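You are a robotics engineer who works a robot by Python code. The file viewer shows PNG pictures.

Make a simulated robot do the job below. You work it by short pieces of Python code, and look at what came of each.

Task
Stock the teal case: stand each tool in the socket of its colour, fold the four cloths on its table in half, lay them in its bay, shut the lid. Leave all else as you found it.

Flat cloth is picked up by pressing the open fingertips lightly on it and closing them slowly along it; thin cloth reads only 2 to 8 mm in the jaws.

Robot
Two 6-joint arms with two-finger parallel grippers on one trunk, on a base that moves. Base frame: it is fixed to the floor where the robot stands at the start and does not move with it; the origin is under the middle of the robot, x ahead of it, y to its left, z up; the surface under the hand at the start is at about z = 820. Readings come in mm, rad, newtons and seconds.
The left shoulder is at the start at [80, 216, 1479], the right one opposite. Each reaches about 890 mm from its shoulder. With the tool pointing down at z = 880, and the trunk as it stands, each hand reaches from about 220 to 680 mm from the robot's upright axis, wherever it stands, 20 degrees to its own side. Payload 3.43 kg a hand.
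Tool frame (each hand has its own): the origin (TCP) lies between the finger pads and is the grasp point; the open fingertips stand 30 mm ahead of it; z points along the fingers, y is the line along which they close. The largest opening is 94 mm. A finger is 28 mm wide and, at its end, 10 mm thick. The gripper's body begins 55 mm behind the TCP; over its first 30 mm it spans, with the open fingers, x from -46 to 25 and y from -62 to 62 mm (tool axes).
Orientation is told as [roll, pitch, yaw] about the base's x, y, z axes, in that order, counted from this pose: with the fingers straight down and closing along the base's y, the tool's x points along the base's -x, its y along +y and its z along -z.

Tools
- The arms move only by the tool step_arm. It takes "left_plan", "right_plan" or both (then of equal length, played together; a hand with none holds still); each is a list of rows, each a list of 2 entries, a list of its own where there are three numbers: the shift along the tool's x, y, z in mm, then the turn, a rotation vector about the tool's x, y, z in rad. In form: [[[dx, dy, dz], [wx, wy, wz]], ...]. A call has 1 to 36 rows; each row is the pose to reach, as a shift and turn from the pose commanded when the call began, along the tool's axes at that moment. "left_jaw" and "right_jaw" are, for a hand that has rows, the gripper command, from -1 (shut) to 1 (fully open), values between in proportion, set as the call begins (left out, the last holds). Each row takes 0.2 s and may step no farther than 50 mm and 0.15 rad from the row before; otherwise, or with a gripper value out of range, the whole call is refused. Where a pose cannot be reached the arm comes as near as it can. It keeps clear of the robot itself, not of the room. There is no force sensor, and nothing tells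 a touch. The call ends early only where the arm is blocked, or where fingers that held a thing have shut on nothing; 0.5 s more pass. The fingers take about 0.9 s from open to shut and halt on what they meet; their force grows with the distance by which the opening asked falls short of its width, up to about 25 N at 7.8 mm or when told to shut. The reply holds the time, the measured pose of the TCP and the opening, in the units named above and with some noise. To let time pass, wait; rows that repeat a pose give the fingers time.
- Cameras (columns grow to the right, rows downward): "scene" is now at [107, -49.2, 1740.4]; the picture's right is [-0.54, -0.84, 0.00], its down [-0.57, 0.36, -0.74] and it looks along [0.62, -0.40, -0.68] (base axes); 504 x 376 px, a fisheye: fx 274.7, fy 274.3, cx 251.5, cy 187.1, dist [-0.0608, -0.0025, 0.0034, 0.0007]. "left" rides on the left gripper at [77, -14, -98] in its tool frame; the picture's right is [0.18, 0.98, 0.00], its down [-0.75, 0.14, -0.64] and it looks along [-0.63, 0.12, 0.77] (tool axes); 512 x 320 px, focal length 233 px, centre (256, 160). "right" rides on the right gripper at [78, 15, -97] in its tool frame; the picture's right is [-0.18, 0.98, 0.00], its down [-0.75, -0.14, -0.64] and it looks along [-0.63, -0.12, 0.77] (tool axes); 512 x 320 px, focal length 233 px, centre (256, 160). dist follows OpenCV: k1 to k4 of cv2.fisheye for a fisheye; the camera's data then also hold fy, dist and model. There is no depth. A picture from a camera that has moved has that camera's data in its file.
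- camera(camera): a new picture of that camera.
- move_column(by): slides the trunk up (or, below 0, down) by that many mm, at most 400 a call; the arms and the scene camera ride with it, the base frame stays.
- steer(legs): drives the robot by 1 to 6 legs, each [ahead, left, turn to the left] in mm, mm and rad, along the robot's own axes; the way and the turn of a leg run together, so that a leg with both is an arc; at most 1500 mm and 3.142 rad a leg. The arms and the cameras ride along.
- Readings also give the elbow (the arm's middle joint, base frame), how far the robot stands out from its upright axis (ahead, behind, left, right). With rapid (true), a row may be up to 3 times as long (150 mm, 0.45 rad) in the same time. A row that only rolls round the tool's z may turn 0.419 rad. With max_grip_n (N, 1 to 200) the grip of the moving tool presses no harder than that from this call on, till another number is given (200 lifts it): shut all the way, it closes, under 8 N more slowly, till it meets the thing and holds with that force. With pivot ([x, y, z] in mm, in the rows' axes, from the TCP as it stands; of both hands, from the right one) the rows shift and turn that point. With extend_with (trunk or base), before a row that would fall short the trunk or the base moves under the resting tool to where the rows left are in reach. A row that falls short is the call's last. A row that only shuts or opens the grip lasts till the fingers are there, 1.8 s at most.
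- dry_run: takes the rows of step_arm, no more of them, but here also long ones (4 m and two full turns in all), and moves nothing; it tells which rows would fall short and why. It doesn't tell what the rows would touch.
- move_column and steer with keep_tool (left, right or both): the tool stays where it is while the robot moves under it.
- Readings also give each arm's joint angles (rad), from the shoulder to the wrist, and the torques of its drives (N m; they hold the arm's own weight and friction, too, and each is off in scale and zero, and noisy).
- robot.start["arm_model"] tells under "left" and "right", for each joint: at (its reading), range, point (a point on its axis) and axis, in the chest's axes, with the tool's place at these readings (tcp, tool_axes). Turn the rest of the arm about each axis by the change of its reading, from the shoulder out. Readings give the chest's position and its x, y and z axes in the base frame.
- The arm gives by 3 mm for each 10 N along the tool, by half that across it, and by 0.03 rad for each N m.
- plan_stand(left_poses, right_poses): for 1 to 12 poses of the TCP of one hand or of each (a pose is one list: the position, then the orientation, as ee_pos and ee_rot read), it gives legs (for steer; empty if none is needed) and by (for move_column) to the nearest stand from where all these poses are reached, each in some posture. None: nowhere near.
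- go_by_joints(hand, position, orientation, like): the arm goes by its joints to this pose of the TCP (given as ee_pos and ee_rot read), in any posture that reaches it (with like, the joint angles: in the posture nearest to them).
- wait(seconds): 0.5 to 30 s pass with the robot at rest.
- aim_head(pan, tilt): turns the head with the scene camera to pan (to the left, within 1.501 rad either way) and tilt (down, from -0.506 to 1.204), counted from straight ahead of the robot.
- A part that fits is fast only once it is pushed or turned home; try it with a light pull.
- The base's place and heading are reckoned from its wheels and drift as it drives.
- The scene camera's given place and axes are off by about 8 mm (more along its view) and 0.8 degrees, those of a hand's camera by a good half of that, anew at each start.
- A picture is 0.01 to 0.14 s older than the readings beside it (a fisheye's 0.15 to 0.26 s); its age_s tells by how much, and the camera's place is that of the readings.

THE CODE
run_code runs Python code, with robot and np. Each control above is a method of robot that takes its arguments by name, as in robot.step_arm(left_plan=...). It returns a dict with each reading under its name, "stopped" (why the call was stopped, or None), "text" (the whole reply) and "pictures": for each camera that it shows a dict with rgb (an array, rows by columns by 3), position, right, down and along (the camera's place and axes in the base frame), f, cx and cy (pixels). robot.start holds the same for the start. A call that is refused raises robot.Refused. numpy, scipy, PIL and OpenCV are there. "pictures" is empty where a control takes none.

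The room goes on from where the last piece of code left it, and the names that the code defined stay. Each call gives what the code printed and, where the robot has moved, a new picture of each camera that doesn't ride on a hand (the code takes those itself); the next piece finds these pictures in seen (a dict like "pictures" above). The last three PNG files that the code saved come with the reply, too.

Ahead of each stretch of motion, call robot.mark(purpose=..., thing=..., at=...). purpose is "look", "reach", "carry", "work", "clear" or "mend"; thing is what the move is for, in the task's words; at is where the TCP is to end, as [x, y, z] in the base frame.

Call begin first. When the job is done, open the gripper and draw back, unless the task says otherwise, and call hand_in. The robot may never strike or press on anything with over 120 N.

Request:
begin()

```text
The code runs in /workdir/runs/start0.
time_s: 0.0
left_ee_pos: [657.5, -63.8, 1235.9]
left_ee_rot: [0.0, 0.002, 0.002]
left_opening: 94.0
left_joint angles: [-0.45, 1.082, 0.0, 0.92, 0.0, -2.004, 0.452]
left_joint torques: [-1.0, 25.36, -0.34, 8.65, 0.17, -0.25, -0.06]
left_elbow: [384.0, 69.0, 1342.0]
right_ee_pos: [407.0, -441.0, 999.6]
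right_ee_rot: [0.0, 0.0, -0.002]
right_opening: 94.0
right_joint angles: [0.604, 0.14, 0.0, 1.798, 0.0, -1.939, -0.602]
right_joint torques: [-0.44, 12.08, 0.21, 7.34, 0.06, 0.06, 0.05]
right_elbow: [152.0, -265.0, 1125.0]
trunk travel left (down, up): [-811.0, 29.0]
robot x, y, heading: [1.0, 0.1, 0.0]
stands out: [710.0, 330.0, 310.0, 500.0]
chest position: [0.4, -0.2, 1479.0]
chest axes: [[1.0, 0.0, -0.0003], [0.0, 1.0, 0.0001], [0.0003, -0.0001, 1.0]]
head pan, tilt: [-0.569, 0.744]
at 0 s; pictures: scene
```

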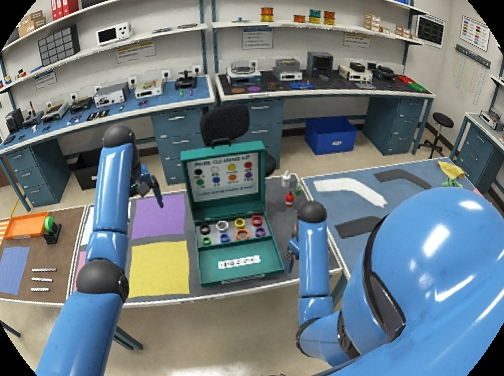

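```python
import json, os
from PIL import Image
print(robot.start.keys())
print(robot.start['text'])
print(robot.start['arm_model'])
print([m for m in dir(robot) if not m.startswith('_')])
def save(pic,name,scale=2):
    im=Image.fromarray(np.asarray(pic['rgb']).astype(np.uint8))
    im=im.resize((im.width*scale,im.height*scale),Image.LANCZOS)
    im.save(name)
P0={}
for c,s in (('scene',3),('left',2),('right',2)):
    r=robot.camera(camera=c)
    P0[c]=r['pictures'][c]
    print({k:v for k,v in P0[c].items() if k!='rgb'})
    save(P0[c],c+'0.png',s)
```

```text
dict_keys(['stopped', 'text', 'time_s', 'left_ee_pos', 'left_ee_rot', 'left_opening', 'left_joint angles', 'left_joint torques', 'left_elbow', 'right_ee_pos', 'right_ee_rot', 'right_opening', 'right_joint angles', 'right_joint torques', 'right_elbow', 'trunk travel left (down, up)', 'robot x, y, heading', 'stands out', 'chest position', 'chest axes', 'head pan, tilt', 'pictures', 'arm_model'])
time_s: 0.0
left_ee_pos: [657.5, -63.8, 1235.9]
left_ee_rot: [0.0, 0.002, 0.002]
left_opening: 94.0
left_joint angles: [-0.45, 1.082, 0.0, 0.92, 0.0, -2.004, 0.452]
left_joint torques: [-1.0, 25.36, -0.34, 8.65, 0.17, -0.25, -0.06]
left_elbow: [384.0, 69.0, 1342.0]
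right_ee_pos: [407.0, -441.0, 999.6]
right_ee_rot: [0.0, 0.0, -0.002]
right_opening: 94.0
right_joint angles: [0.604, 0.14, 0.0, 1.798, 0.0, -1.939, -0.602]
right_joint torques: [-0.44, 12.08, 0.21, 7.34, 0.06, 0.06, 0.05]
right_elbow: [152.0, -265.0, 1125.0]
trunk travel left (down, up): [-811.0, 29.0]
robot x, y, heading: [1.0, 0.1, 0.0]
stands out: [710.0, 330.0, 310.0, 500.0]
chest position: [0.4, -0.2, 1479.0]
chest axes: [[1.0, 0.0, -0.0003], [0.0, 1.0, 0.0001], [0.0003, -0.0001, 1.0]]
head pan, tilt: [-0.569, 0.744]
{'left': {'at': [-0.45064, 1.0828, 0.0, 0.91996, -0.00017, -2.00381, 0.45204], 'range': [[-1.8675, 1.8675], [-1.15192, 2.16421], [0.0, 0.0], [0.03491, 2.56563], [-2.86234, 2.86234], [-2.00713, 2.00713], [-3.00197, 3.00197]], 'point': [[79.6, 215.8, 102.1], [79.6, 215.8, 0.2], [166.1, 174.0, -50.7], [383.4, 68.8, -136.9], [480.5, 21.8, -128.0], [657.0, -63.6, -37.5], [656.9, -63.5, -107.5]], 'axis': [[-0.0003, 0.0001, 1.0], [-0.4356, -0.9002, 0.0], [0.0, 0.0, 0.0], [-0.4356, -0.9002, 0.0], [-0.8174, 0.3955, -0.4189], [-0.4355, -0.9002, -0.0001], [0.0007, -0.0005, 1.0]], 'slides': [False, False, False, False, False, False, False], 'tcp': [656.8, -63.5, -242.5], 'tool_axes': [[-1.0, -0.0015, 0.0007], [-0.0015, 1.0, 0.0005], [-0.0007, 0.0005, -1.0]]}, 'right': {'at': [0.60353, 0.13998, 0.0, 1.79821, 0.0, -1.93854, -0.60144], 'range': [[-1.8675, 1.8675], [-1.15192, 2.16421], [0.0, 0.0], [0.03491, 2.56563], [-2.86234, 2.86234], [-2.00713, 2.00713], [-3.00197, 3.00197]], 'point': [[79.6, -215.4, 102.1], [79.6, -215.5, 0.3], [92.1, -224.1, -107.4], [151.5, -265.0, -353.4], [240.5, -326.4, -351.5], [406.5, -440.7, -273.8], [406.5, -440.7, -343.8]], 'axis': [[0.0003, -0.0001, -1.0], [-0.5675, -0.8234, -0.0001], [0.0, 0.0, 0.0], [-0.5675, -0.8234, -0.0001], [0.7683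, -0.5296, 0.3595], [-0.5675, -0.8234, 0.0], [0.0001, 0.0, -1.0]], 'slides': [False, False, False, False, False, False, False], 'tcp': [406.5, -440.7, -478.8], 'tool_axes': [[-1.0, 0.0021, -0.0001], [0.0021, 1.0, 0.0], [0.0001, 0.0, -1.0]]}}
['Refused', 'start']
{'position': array([ 107. ,  -49.2, 1740.4]), 'right': array([-0.5388, -0.8425,  0.    ]), 'down': array([-0.5706,  0.3649, -0.7358]), 'along': array([ 0.6198, -0.3964, -0.6773]), 'f': 274.7, 'cx': 251.5, 'cy': 187.1, 'fy': 274.3, 'dist': array([-0.0608, -0.0025,  0.0034,  0.0007]), 'model': 'fisheye', 'age_s': 0.225}
{'position': array([ 579.8,  -78.3, 1333.3]), 'right': array([-0.1847,  0.9828,  0.0016]), 'down': array([0.7544, 0.1407, 0.6411]), 'along': array([ 0.6299,  0.1196, -0.7674]), 'f': 233.0, 'cx': 256.0, 'cy': 160.0, 'age_s': 0.039}
{'position': array([ 328.8, -425.5, 1096.4]), 'right': array([1.869e-01, 9.824e-01, 6.000e-04]), 'down': array([ 0.7535, -0.1438,  0.6415]), 'along': array([ 0.6302, -0.1194, -0.7671]), 'f': 233.0, 'cx': 256.0, 'cy': 160.0, 'age_s': 0.037}
at 0 s; pictures: scene0.png, left0.png, right0.png
```

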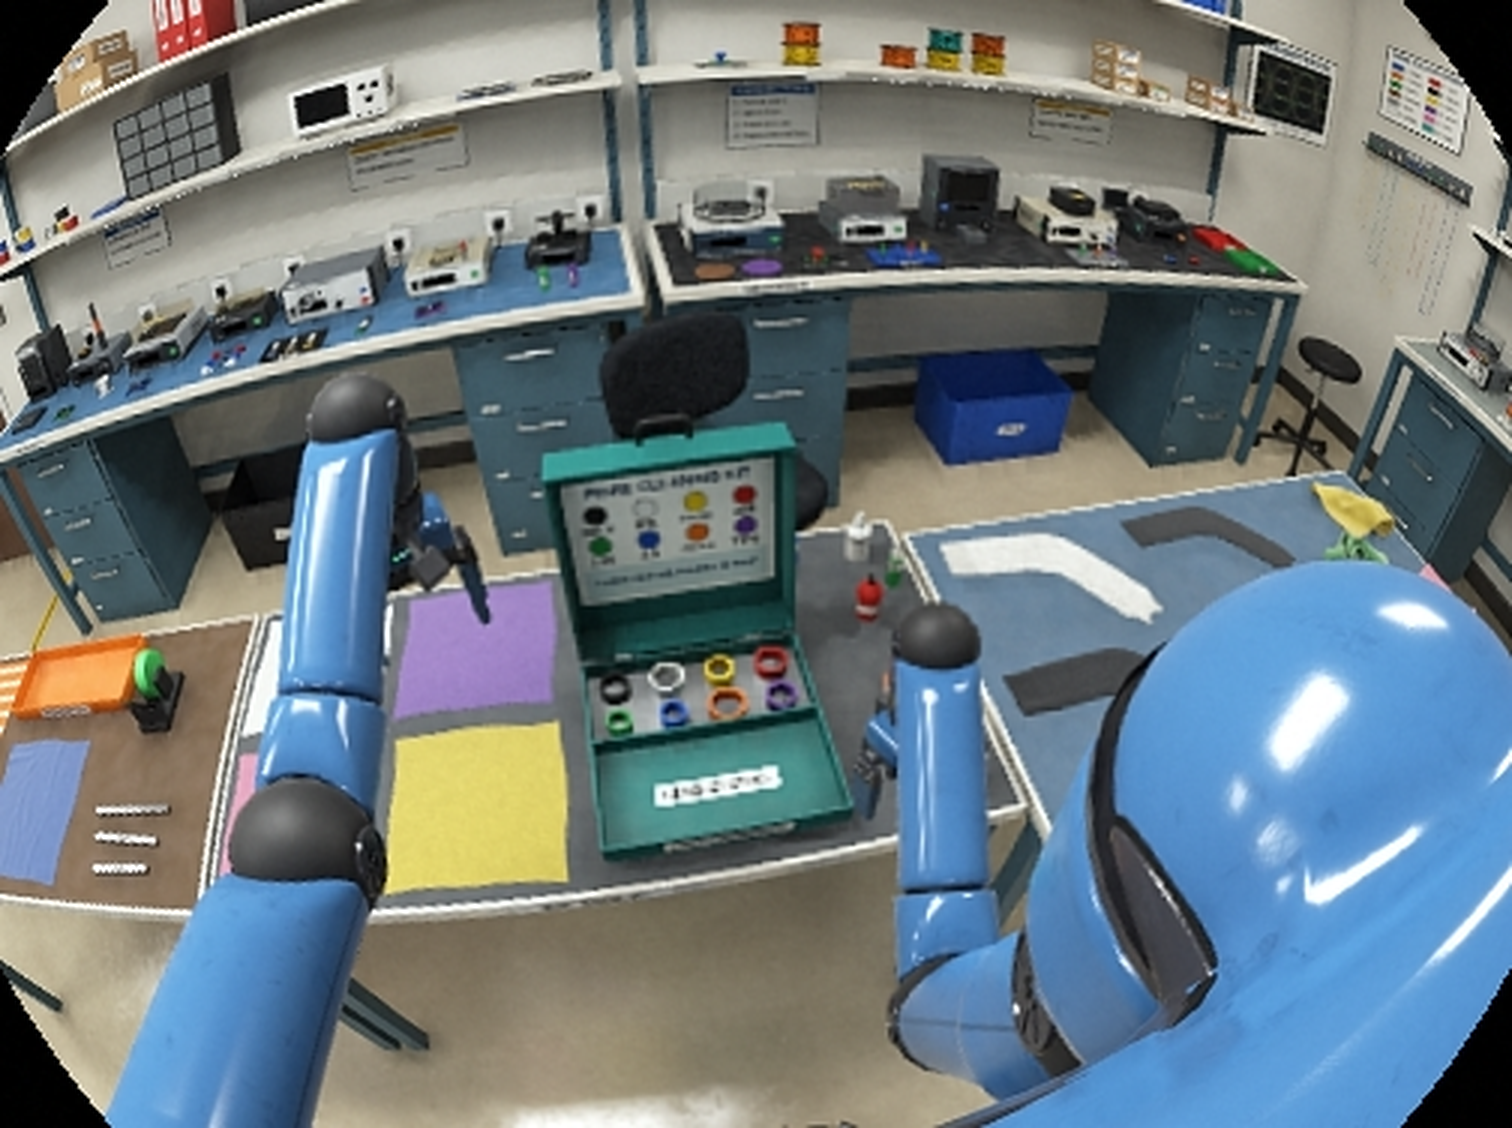

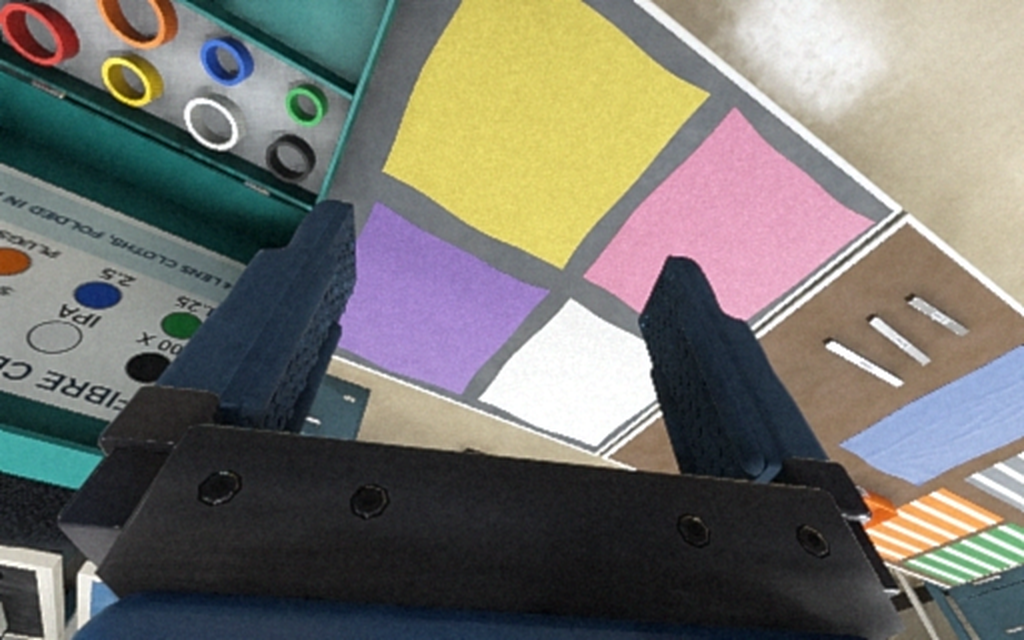

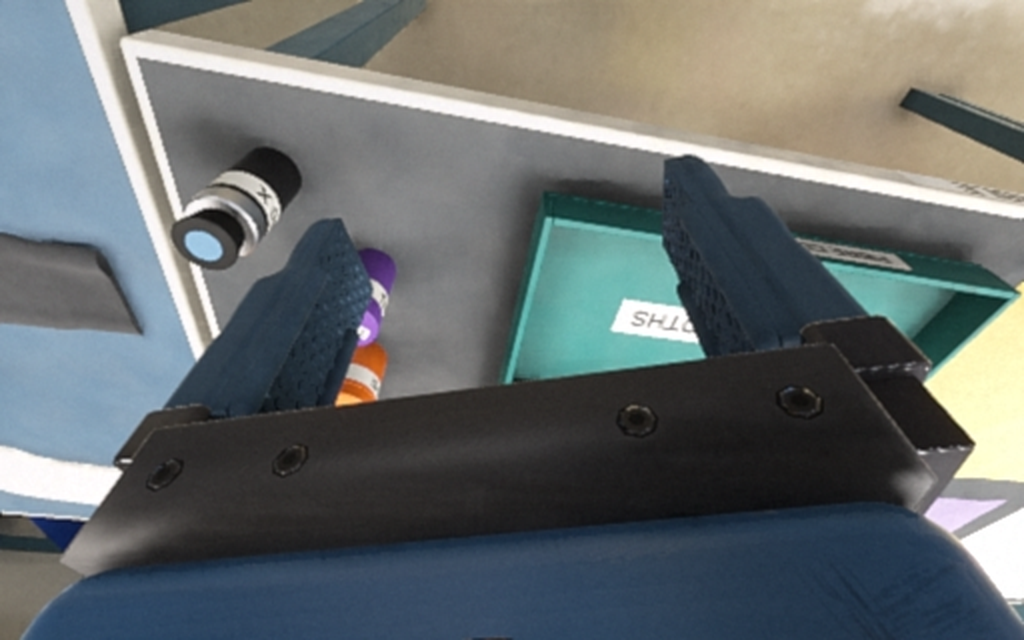

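```python
import cv2
from scipy.spatial.transform import Rotation as Rot
np.set_printoptions(precision=3,suppress=True,linewidth=160)
def proj(pic,X):
    X=np.asarray(X,float); d=X-pic['position']
    x=d@pic['right']; y=d@pic['down']; z=d@pic['along']
    if pic.get('model')=='fisheye':
        r=np.hypot(x,y); th=np.arctan2(r,z); k=pic['dist']
        td=th*(1+k[0]*th**2+k[1]*th**4+k[2]*th**6+k[3]*th**8)
        s=td/np.maximum(r,1e-9)
        return np.stack([pic['cx']+pic['f']*x*s,pic['cy']+pic['fy']*y*s],-1)
    z=np.where(z>1e-6,z,1e-6)
    return np.stack([pic['cx']+pic['f']*x/z,pic['cy']+pic['f']*y/z],-1)
def ray(pic,u,v):
    if pic.get('model')=='fisheye':
        a=(u-pic['cx'])/pic['f']; b=(v-pic['cy'])/pic['fy']; td=np.hypot(a,b); k=pic['dist']; th=td
        for _ in range(20):
            th=td/(1+k[0]*th**2+k[1]*th**4+k[2]*th**6+k[3]*th**8)
        s=np.sin(th)/max(td,1e-9); d=a*s*pic['right']+b*s*pic['down']+np.cos(th)*pic['along']
    else:
        d=(u-pic['cx'])/pic['f']*pic['right']+(v-pic['cy'])/pic['f']*pic['down']+pic['along']
    return d/np.linalg.norm(d)
def hit(pic,u,v,z):
    d=ray(pic,u,v); p=pic['position']; return p+d*(z-p[2])/d[2]
def tri(obs):
    A=np.zeros((3,3)); b=np.zeros(3)
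    for pic,u,v in obs:
        d=ray(pic,u,v); M=np.eye(3)-np.outer(d,d); A+=M; b+=M@pic['position']
    X=np.linalg.solve(A,b)
    return X,[np.round(proj(pic,X)-[u,v],1) for pic,u,v in obs]
def ortho(pic,z,xr,yr,s=1.0,name=None,grid=50):
    xs=np.arange(xr[1],xr[0],-1/s); ys=np.arange(yr[1],yr[0],-1/s)
    X,Y=np.meshgrid(xs,ys,indexing='ij')
    uv=proj(pic,np.stack([X,Y,np.full_like(X,z)],-1)).astype(np.float32)
    im=cv2.remap(np.asarray(pic['rgb']).astype(np.uint8),uv[...,0],uv[...,1],cv2.INTER_CUBIC)
    im=np.ascontiguousarray(im)
    if grid:
        ov=im.copy()
        for x in np.arange(np.ceil(xr[0]/grid)*grid,xr[1],grid):
            r=int(round((xr[1]-x)*s)); cv2.line(ov,(0,r),(im.shape[1],r),(255,255,255),1)
        for y in np.arange(np.ceil(yr[0]/grid)*grid,yr[1],grid):
            c=int(round((yr[1]-y)*s)); cv2.line(ov,(c,0),(c,im.shape[0]),(255,255,255),1)
        im=cv2.addWeighted(im,0.75,ov,0.25,0)
        for x in np.arange(np.ceil(xr[0]/grid)*grid,xr[1],grid):
            r=int(round((xr[1]-x)*s)); cv2.putText(im,str(int(x)),(0,r),0,0.4,(255,0,0),1)
        for y in np.arange(np.ceil(yr[0]/grid)*grid,yr[1],grid):
            c=int(round((yr[1]-y)*s)); cv2.putText(im,str(int(y)),(c-12,12),0,0.4,(255,0,0),1)
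    if name: Image.fromarray(im).save(name)
    return im
def crop(pic,box,s,name,grid=10):
    im=np.asarray(pic['rgb']).astype(np.uint8)[box[1]:box[3],box[0]:box[2]]
    im=cv2.resize(im,None,fx=s,fy=s,interpolation=cv2.INTER_CUBIC)
    if grid:
        for u in range(int(np.ceil(box[0]/grid)*grid),box[2],grid):
            c=int((u-box[0]+0.5)*s); cv2.line(im,(c,0),(c,6),(255,0,0),1); cv2.putText(im,str(u),(c-12,18),0,0.35,(255,0,0),1)
        for v in range(int(np.ceil(box[1]/grid)*grid),box[3],grid):
            c=int((v-box[1]+0.5)*s); cv2.line(im,(0,c),(6,c),(255,0,0),1); cv2.putText(im,str(v),(8,c+4),0,0.35,(255,0,0),1)
    Image.fromarray(im).save(name)
ortho(P0['scene'],820,(0,1100),(-1000,600),0.9,'a.png')
ortho(P0['left'],820,(300,1100),(-500,600),1.2,'b.png')
crop(P0['scene'],(170,130,340,300),7,'c.png')
```

```text
at 0 s; pictures: a.png, b.png, c.png
```

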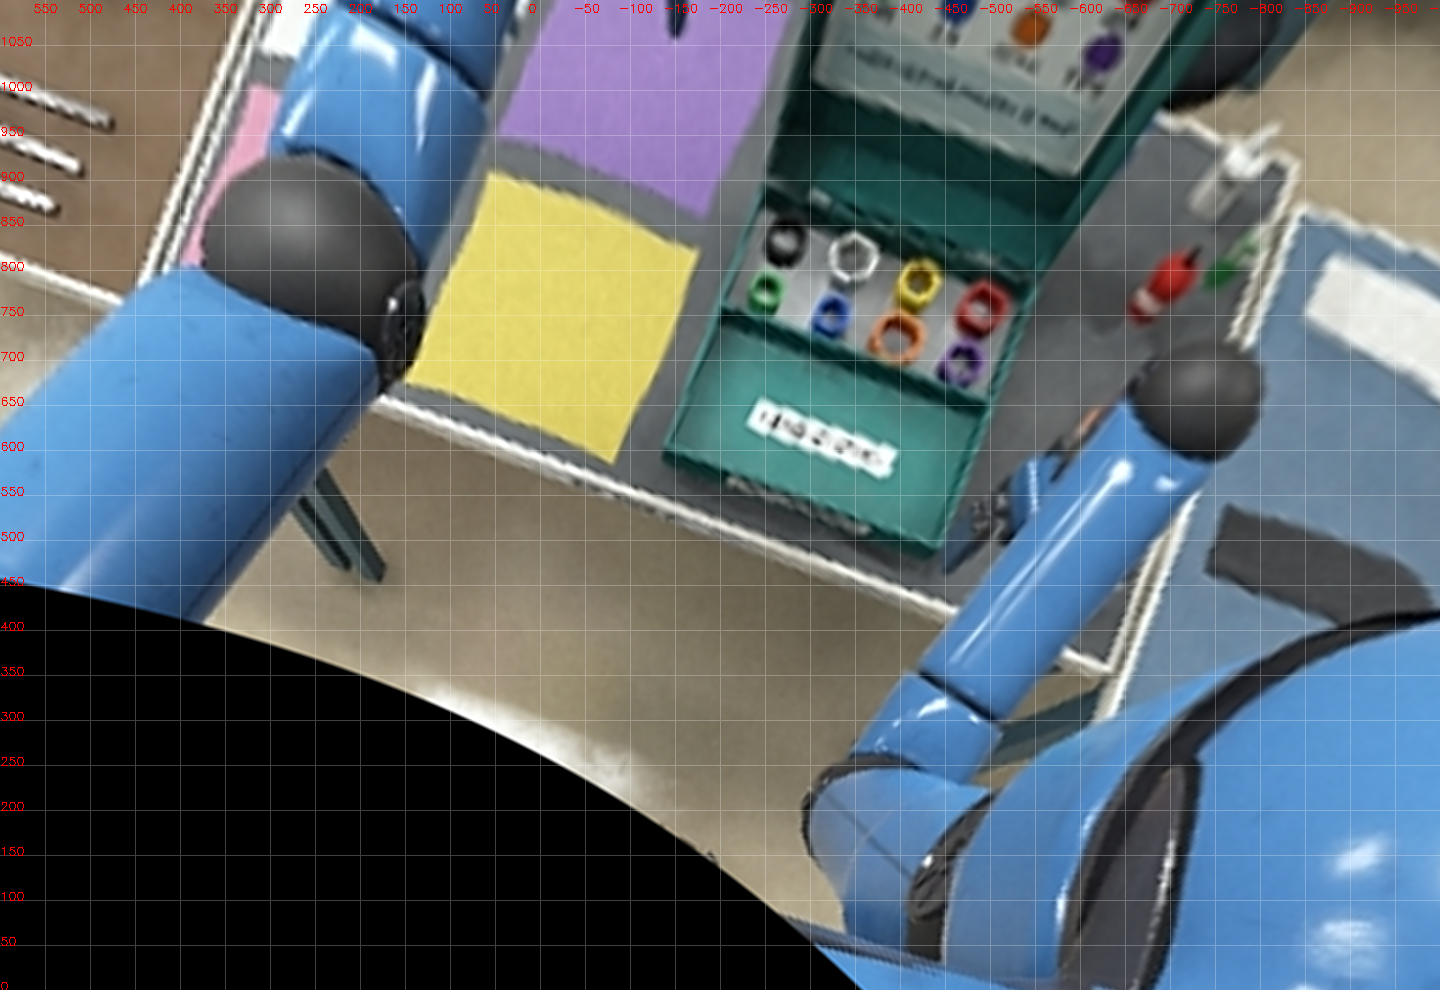

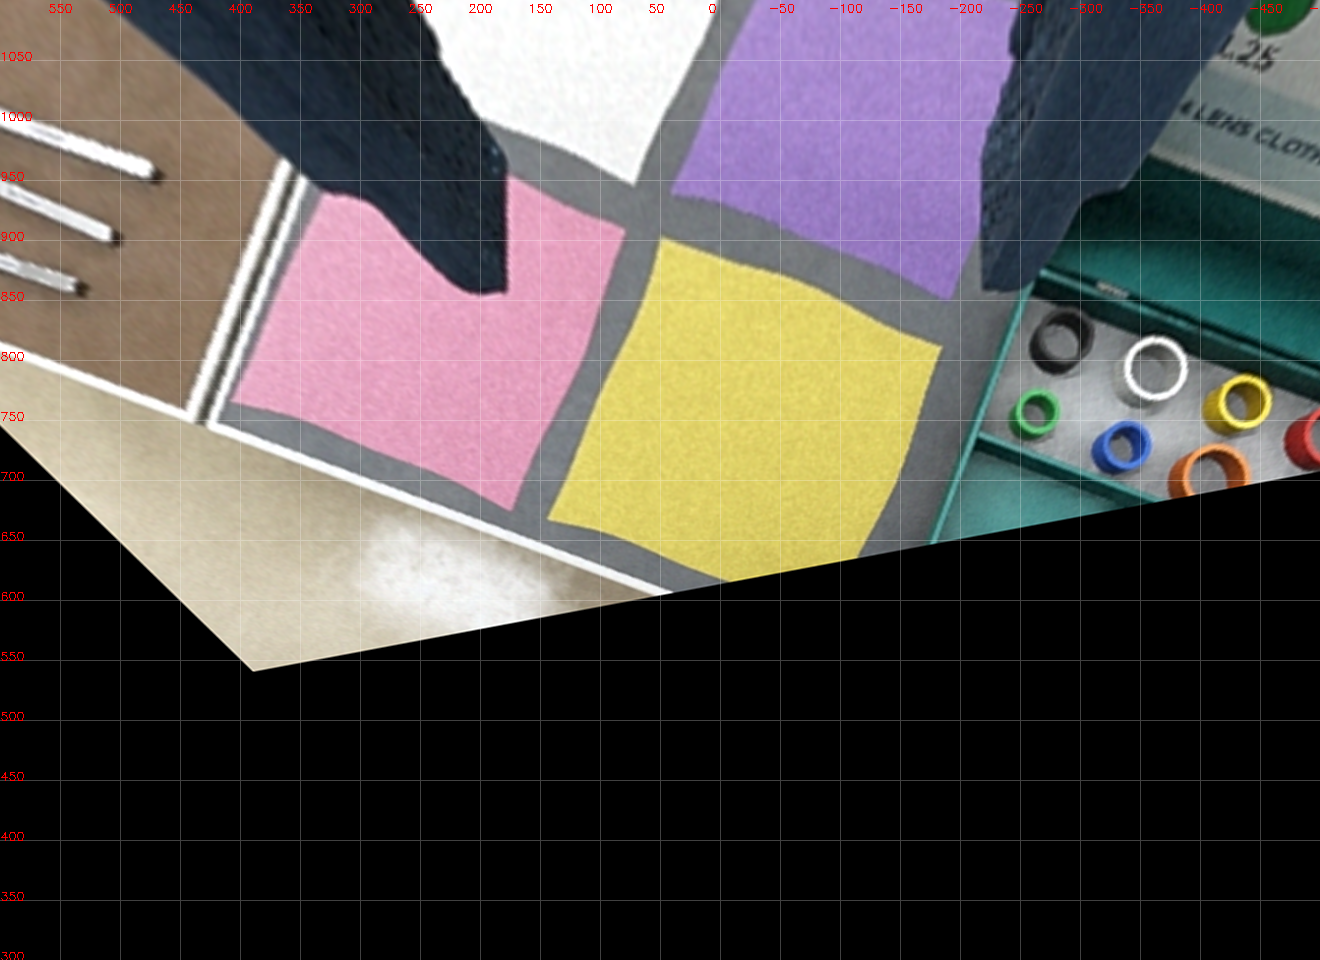

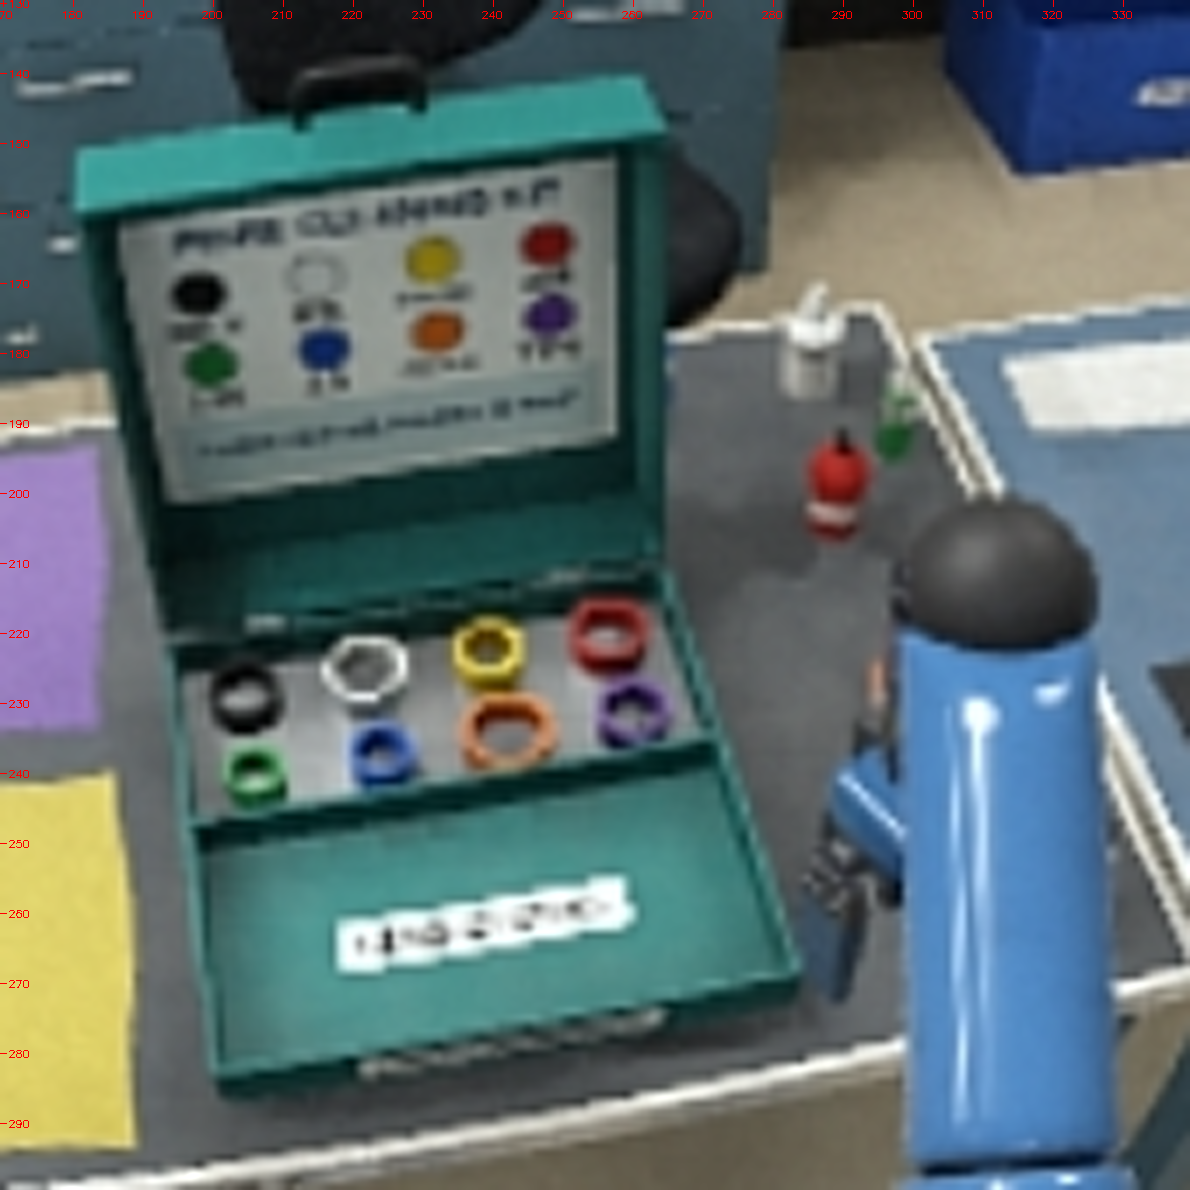

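```python
AM=robot.start['arm_model']
def fk(h,q):
    m=AM[h]; R=np.eye(3); t=np.zeros(3); pts=[]
    for i in range(7):
        p=np.array(m['point'][i]); a=np.array(m['axis'][i],float)
        pts.append(R@p+t)
        if np.linalg.norm(a)<0.5: continue
        Ri=Rot.from_rotvec(a/np.linalg.norm(a)*(q[i]-m['at'][i])).as_matrix()
        t=R@(p-Ri@p)+t; R=R@Ri
    return R@np.array(m['tcp'])+t, R@np.array(m['tool_axes']).T, np.array(pts)
R0=np.diag([-1.,1,-1])
def R_of(rot): return Rot.from_euler('xyz',rot).as_matrix()@R0
def rot_of(R): return Rot.from_matrix(R@R0.T).as_euler('xyz')
print(fk('right',robot.start['right_joint angles']))
crop(P0['left'],(0,0,256,260),5,'a.png')
crop(P0['right'],(40,0,300,220),5,'b.png')
S,L,Rr=P0['scene'],P0['left'],P0['right']
for n,a,b in [('black',(204.3,228.3),(145.3,78.3)),('white',(221.3,224.3),(105.3,61.5)),('yellow',(238.8,221.6),(63.5,40)),('green',(205.5,239.5),(153,51.5)),('blue',(224,236.7),(111.5,30.5)),('red',(256.2,219.3),(16,15.5))]:
    print(n,tri([(S,*a),(L,*b)]))
print('yellow corner',tri([(S,186,239.5),(L,192,85.5)]))
print('purple corner',tri([(S,184,233),(L,188.5,101)]))
print('case FR',tri([(S,283.5,268),(Rr,272,96)]))
print('case FL',tri([(S,200.5,283.5),(Rr,509,146.5)]))
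print('table corner',tri([(S,341.5,267.5),(Rr,61,20)]))
r=robot.plan_stand(right_poses=[[900,-735,900,0,0,-0.357]])
print(r['text'])
```

```text
(array([ 406.303, -440.79 , -478.857]), array([[-1.   ,  0.002, -0.   ],
       [ 0.002,  1.   ,  0.   ],
       [ 0.   ,  0.   , -1.   ]]), array([[  79.6  , -215.4  ,  102.1  ],
       [  79.6  , -215.5  ,    0.3  ],
       [  92.098, -224.107, -107.4  ],
       [ 151.483, -265.038, -353.398],
       [ 240.454, -326.48 , -351.519],
       [ 406.412, -440.866, -273.857],
       [ 406.375, -440.84 , -343.857]]))
black (array([ 783.597, -256.873,  887.166]), [array([-0. ,  0.1]), array([-0.2,  0.1])])
white (array([ 764.109, -324.804,  889.291]), [array([-0.1,  0.2]), array([-0.3,  0.2])])
yellow (array([ 742.508, -393.634,  882.98 ]), [array([-0.1,  0.4]), array([-0.9,  0.6])])
green (array([ 729.662, -236.271,  888.954]), [array([ 0.1, -0.1]), array([ 0.3, -0.1])])
blue (array([ 710.98 , -307.472,  879.123]), [array([ 0., -0.]), array([ 0.1, -0. ])])
red (array([ 718.59 , -462.947,  877.668]), [array([-0.1,  0.4]), array([-0.9,  0.6])])
yellow corner (array([ 795.888, -173.863,  854.526]), [array([ 0.1, -0.1]), array([ 0.3, -0. ])])
purple corner (array([ 834.636, -181.254,  851.037]), [array([ 0.2, -0.2]), array([ 0.5, -0.1])])
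case FR (array([ 467.089, -430.6  ,  838.051]), [array([1.9, 4. ]), array([ 0.9, 14.5])])
case FL (array([ 577.356, -133.109,  852.054]), [array([0.4, 1.7]), array([-1.6,  4.8])])
table corner (array([ 334.22 , -582.8  ,  892.597]), [array([-0.6,  1.3]), array([-5.5,  4.2])])
legs: [[300.0, -225.0, 0.0], [0.0, 0.0, 0.262]]
by: -200.0
at 0 s; pictures: scene, a.png, b.png
```

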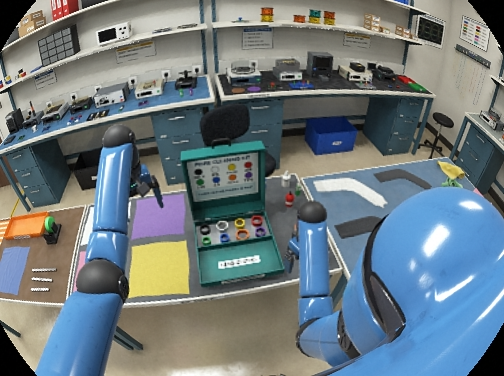

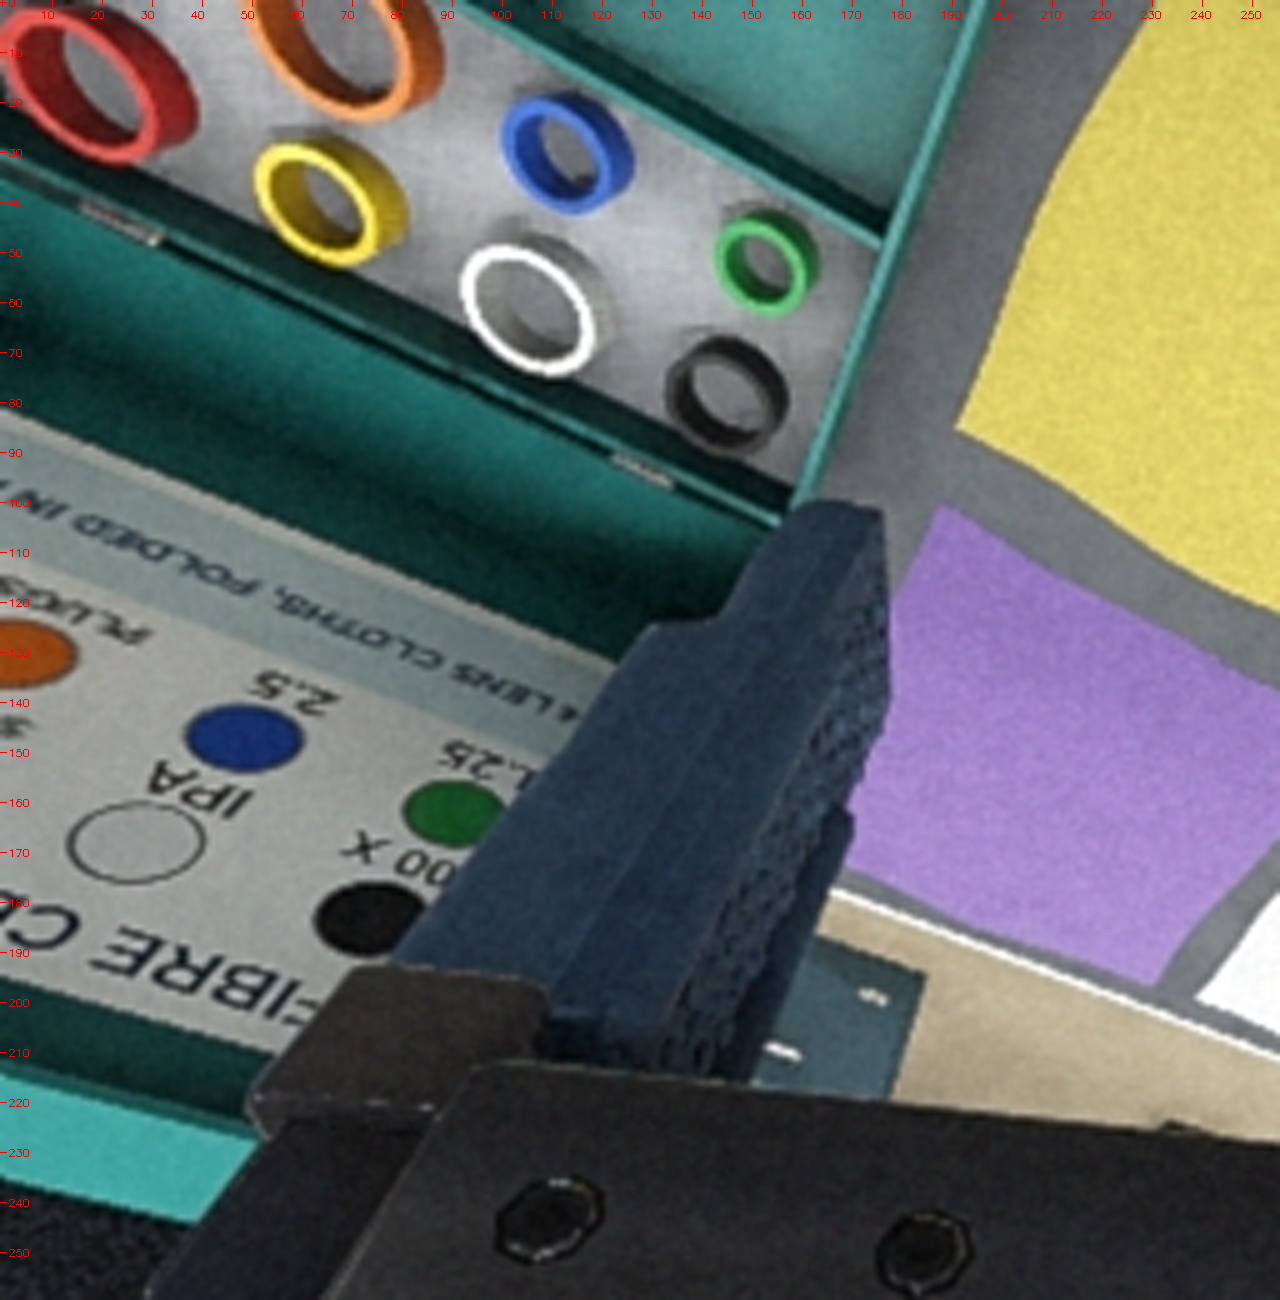

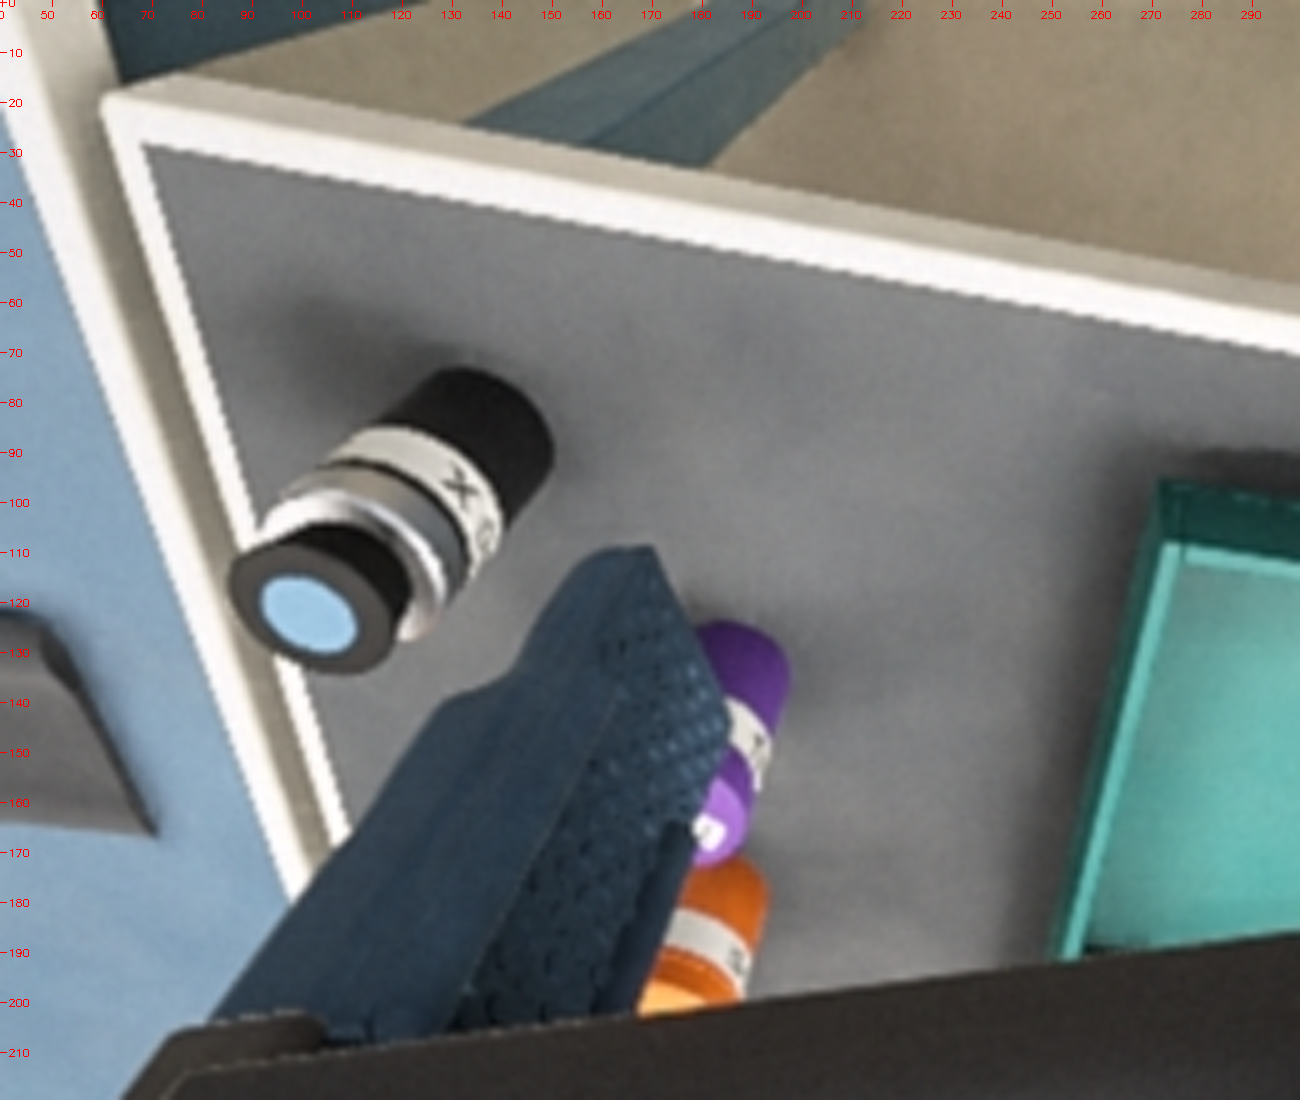

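```python
robot.mark(purpose="look",thing="table edge and teal case",at=[407,-441,1000])
r=robot.aim_head(pan=-0.3,tilt=1.12)
print(r['text'])
S1=robot.camera(camera='scene')['pictures']['scene']
save(S1,'a.png',3)
print({k:v for k,v in S1.items() if k!='rgb'})
```

```text
time_s: 1.2
left_ee_pos: [657.3, -63.7, 1235.9]
left_ee_rot: [0.0, 0.002, 0.002]
left_opening: 94.0
left_joint angles: [-0.45, 1.082, 0.0, 0.92, 0.0, -2.004, 0.452]
left_joint torques: [-1.51, 24.96, 0.24, 8.37, -0.04, -0.13, 0.01]
left_elbow: [384.0, 69.0, 1342.0]
right_ee_pos: [406.9, -440.9, 999.7]
right_ee_rot: [0.0, 0.0, -0.002]
right_opening: 94.0
right_joint angles: [0.604, 0.14, 0.0, 1.798, 0.0, -1.939, -0.602]
right_joint torques: [-0.4, 12.29, 0.09, 7.29, 0.09, 0.05, 0.12]
right_elbow: [152.0, -265.0, 1125.0]
trunk travel left (down, up): [-811.0, 29.0]
robot x, y, heading: [1.0, 0.1, 0.0]
stands out: [710.0, 330.0, 310.0, 500.0]
chest position: [0.3, -0.1, 1479.0]
chest axes: [[1.0, 0.0, -0.0002], [0.0, 1.0, 0.0001], [0.0002, -0.0001, 1.0]]
head pan, tilt: [-0.3, 1.121]
{'position': array([  93.5,  -19.7, 1710.4]), 'right': array([-0.296, -0.955,  0.   ]), 'down': array([-0.86 ,  0.267, -0.434]), 'along': array([ 0.415, -0.129, -0.901]), 'f': 274.7, 'cx': 251.5, 'cy': 187.1, 'fy': 274.3, 'dist': array([-0.061, -0.003,  0.003,  0.001]), 'model': 'fisheye', 'age_s': 0.211}
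at 1 s; pictures: scene, a.png
```

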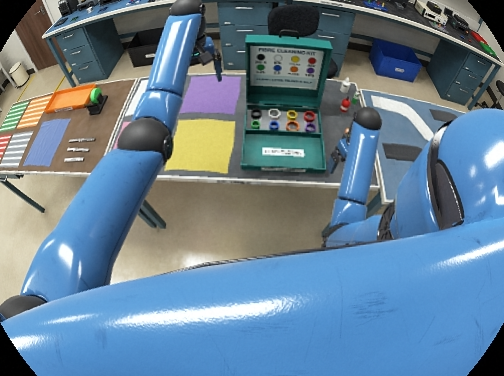

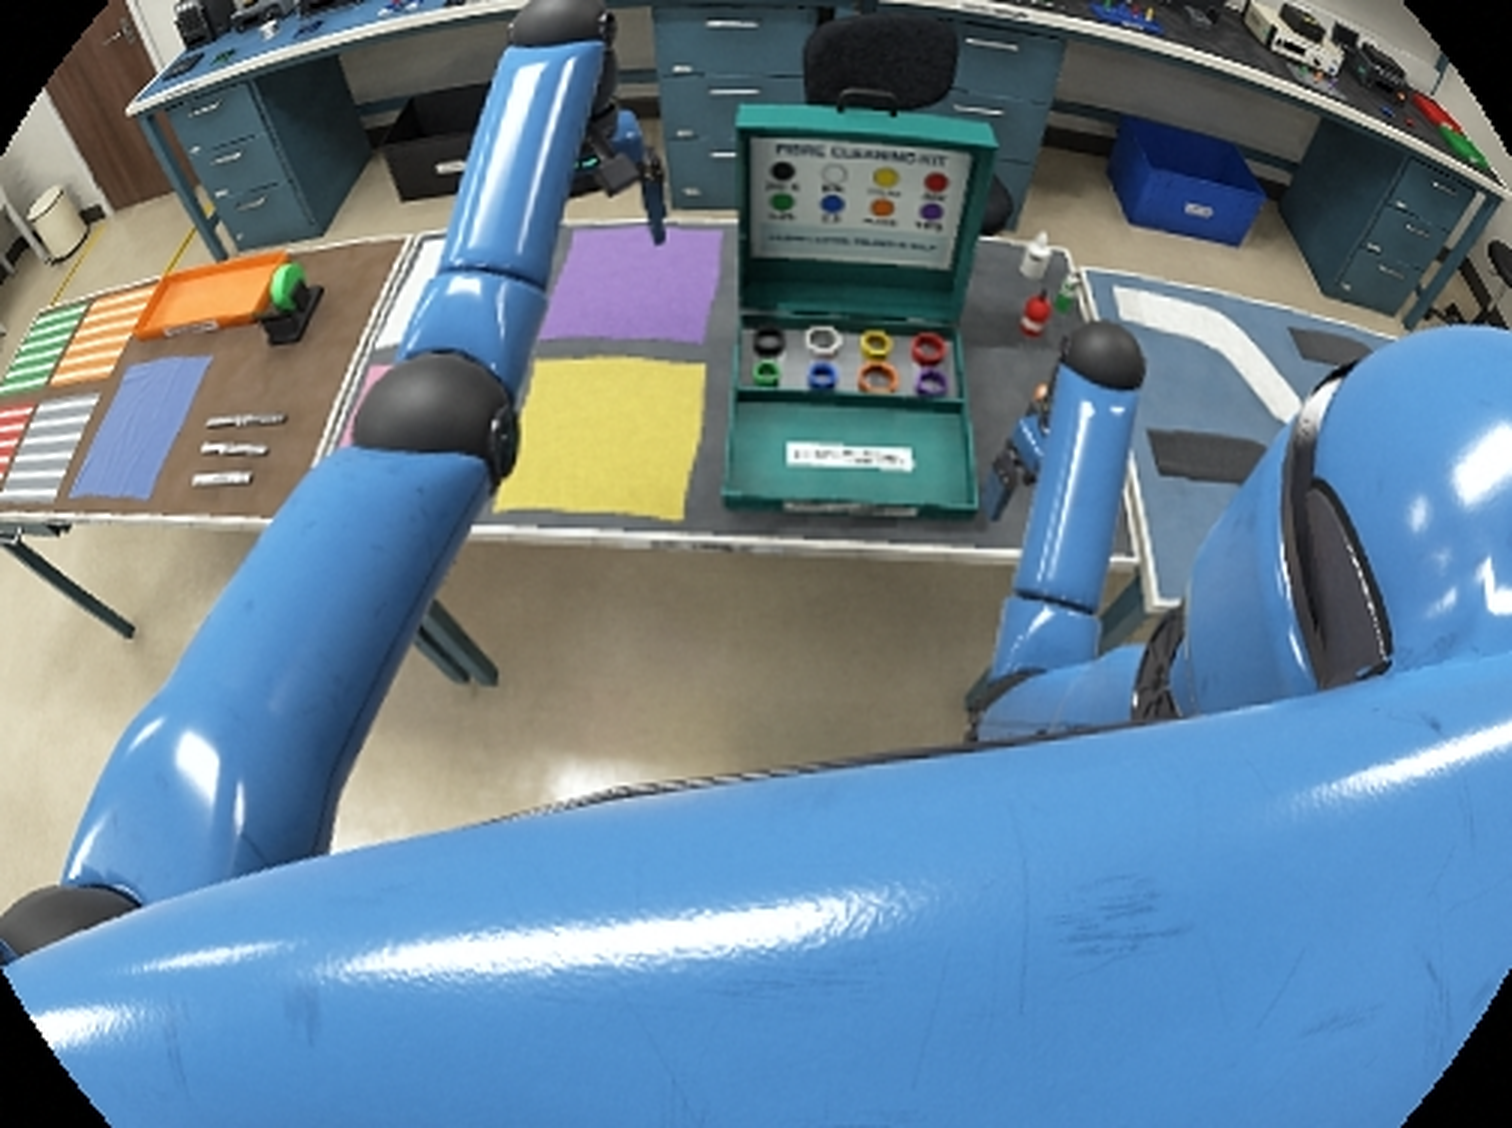

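```python
TH=-0.357
U=np.array([np.cos(TH),np.sin(TH),0]); V=np.array([-np.sin(TH),np.cos(TH),0]); Z=np.array([0,0,1.])
def W(u,v,z): return u*U+v*V+z*Z
for u in (1000,1100,1150,1200,1300):
    p=W(u,-350,900)
    r=robot.plan_stand(right_poses=[list(p)+[0,0,TH],list(W(600,-350,900))+[0,0,TH]])
    print(u,r['text'].replace('\n',' | '))
# self-clearance probe by dry run
for z in (900,):
  for x in (300,250,200,150):
    d=np.array([x,0,z])-np.array(robot.start['right_ee_pos'])
    r=robot.dry_run(right_plan=[[list(R0.T@d),[0,0,0]]])
    print(x,z,r['text'].replace('\n',' | '))
```

```text
1000 legs: [[225.0, -300.0, 0.0]] | by: -100.0
1100 legs: None | by: None
1150 legs: None | by: None
1200 legs: None | by: None
1300 legs: None | by: None
300 900 every row is in reach
250 900 every row is in reach
200 900 every row is in reach
150 900 right hand would fall short: row 1 (row 1: the arm would meet the robot's body; short by 97.0 mm and 0.0 rad; no clear posture reaches the last pose from here; it does with the base -71.0 mm ahead and 71.0 to the left; it does with the tool turned by [0.0, 0.524, 0.0] rad about the base axes; with extend_with the robot looks for a place from which the rows are in reach)
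at 1 s; pictures: scene
```

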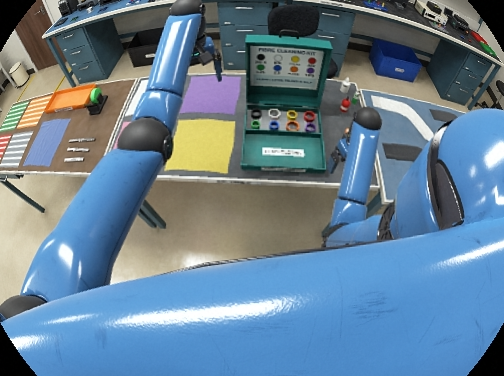

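```python
def T(p): p=np.asarray(p); return np.round([p@U,p@V,p[2]],1)
crop(S1,(300,60,420,250),6,'a.png')
for n,uv in [('left leg foot',(163,227)),('left leg2',(153,226)),('right leg foot',(325,235))]:
    print(n,T(hit(S1,*uv,0)))
for n,uv in [('tbl FR',(379,186)),('tbl BR',(355,82)),('tbl FL',(105,153)),('white base',(344,89)),('red base',(344,108)),('green base',(355,101))]:
    print(n,T(hit(S1,*uv,820)))
for n,uv in [('tbl FR',(61,20)),('black base',(133,89)),('purple base',(185,137)),('orange base',(181,183)),('case FR',(272,96)),('case FL',(505,146))]:
    print(n,T(hit(Rr,*uv,820)))
for z in (890,900,910,920,930): print('black top',z,T(hit(Rr,101,121,z)), 'purple top',T(hit(Rr,178,165,z)))
for z in (0,300,600,750): print('leg',z,T(hit(Rr,158,29,z)),T(hit(Rr,196,0,z)))
for n,uv in [('yellow',(192,85.5)),('yellow2',(355,47.5)),('yellow3',(281,134.5)),('pink',(440,112)),('purple far',(231,197)),('white far',(298,223))]:
    print(n,T(hit(L,*uv,820)))
for z in (1100,1130,1160): print('lid',z,T(hit(S,180.5,159.5,z)),T(hit(S,264.5,148,z)),T(hit(S,181,151,z)))
print('hinge',T(hit(L,158,104,852)),T(hit(L,0,36,852)))
```

```text
left leg foot [583.9 642.7   0. ]
left leg2 [583.8 718.2   0. ]
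right leg foot [ 593.2 -445.2    0. ]
tbl FR [ 556.5 -464.2  820. ]
tbl BR [1156. -461.  820.]
tbl FL [653.4 692.3 820. ]
white base [1086.4 -386.8  820. ]
red base [ 951.7 -363.9  820. ]
green base [1009.4 -430.9  820. ]
tbl FR [ 533.1 -474.1  820. ]
black base [ 597.6 -413.3  820. ]
purple base [ 659.4 -351.9  820. ]
orange base [ 755.6 -360.8  820. ]
case FR [ 577.8 -242.5  820. ]
case FL [596.5 112.5 820. ]
black top 890 [ 602.4 -418.   890. ] purple top [ 649.8 -343.7  890. ]
black top 900 [ 595.4 -411.5  900. ] purple top [ 640.4 -340.8  900. ]
black top 910 [ 588.3 -405.   910. ] purple top [ 631.1 -337.9  910. ]
black top 920 [ 581.3 -398.5  920. ] purple top [ 621.7 -335.   920. ]
black top 930 [ 574.2 -392.   930. ] purple top [ 612.4 -332.1  930. ]
leg 0 [ 726.7 -651.7    0. ] [ 598.6 -496.     0. ]
leg 300 [ 652.9 -551.   300. ] [ 559.8 -437.9  300. ]
leg 600 [ 579.  -450.4  600. ] [ 521.  -379.9  600. ]
leg 750 [ 542.1 -400.   750. ] [ 501.6 -350.8  750. ]
yellow [823.9 113.7 820. ]
yellow2 [576.  370.1 820. ]
yellow3 [828.7 362.7 820. ]
pink [573.5 659.  820. ]
purple far [1116.7  363.   820. ]
white far [1117.9  642.3  820. ]
lid 1100 [1017.    88.4 1100. ] [1018.9 -257.5 1100. ] [1077.5   86.  1100. ]
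lid 1130 [ 974.8   83.8 1130. ] [ 976.7 -245.8 1130. ] [1032.5   81.5 1130. ]
lid 1160 [ 932.7   79.3 1160. ] [ 934.5 -234.2 1160. ] [ 987.6   77.1 1160. ]
hinge [887.7  65.1 852. ] [ 902.6 -225.8  852. ]
at 1 s; pictures: a.png
```

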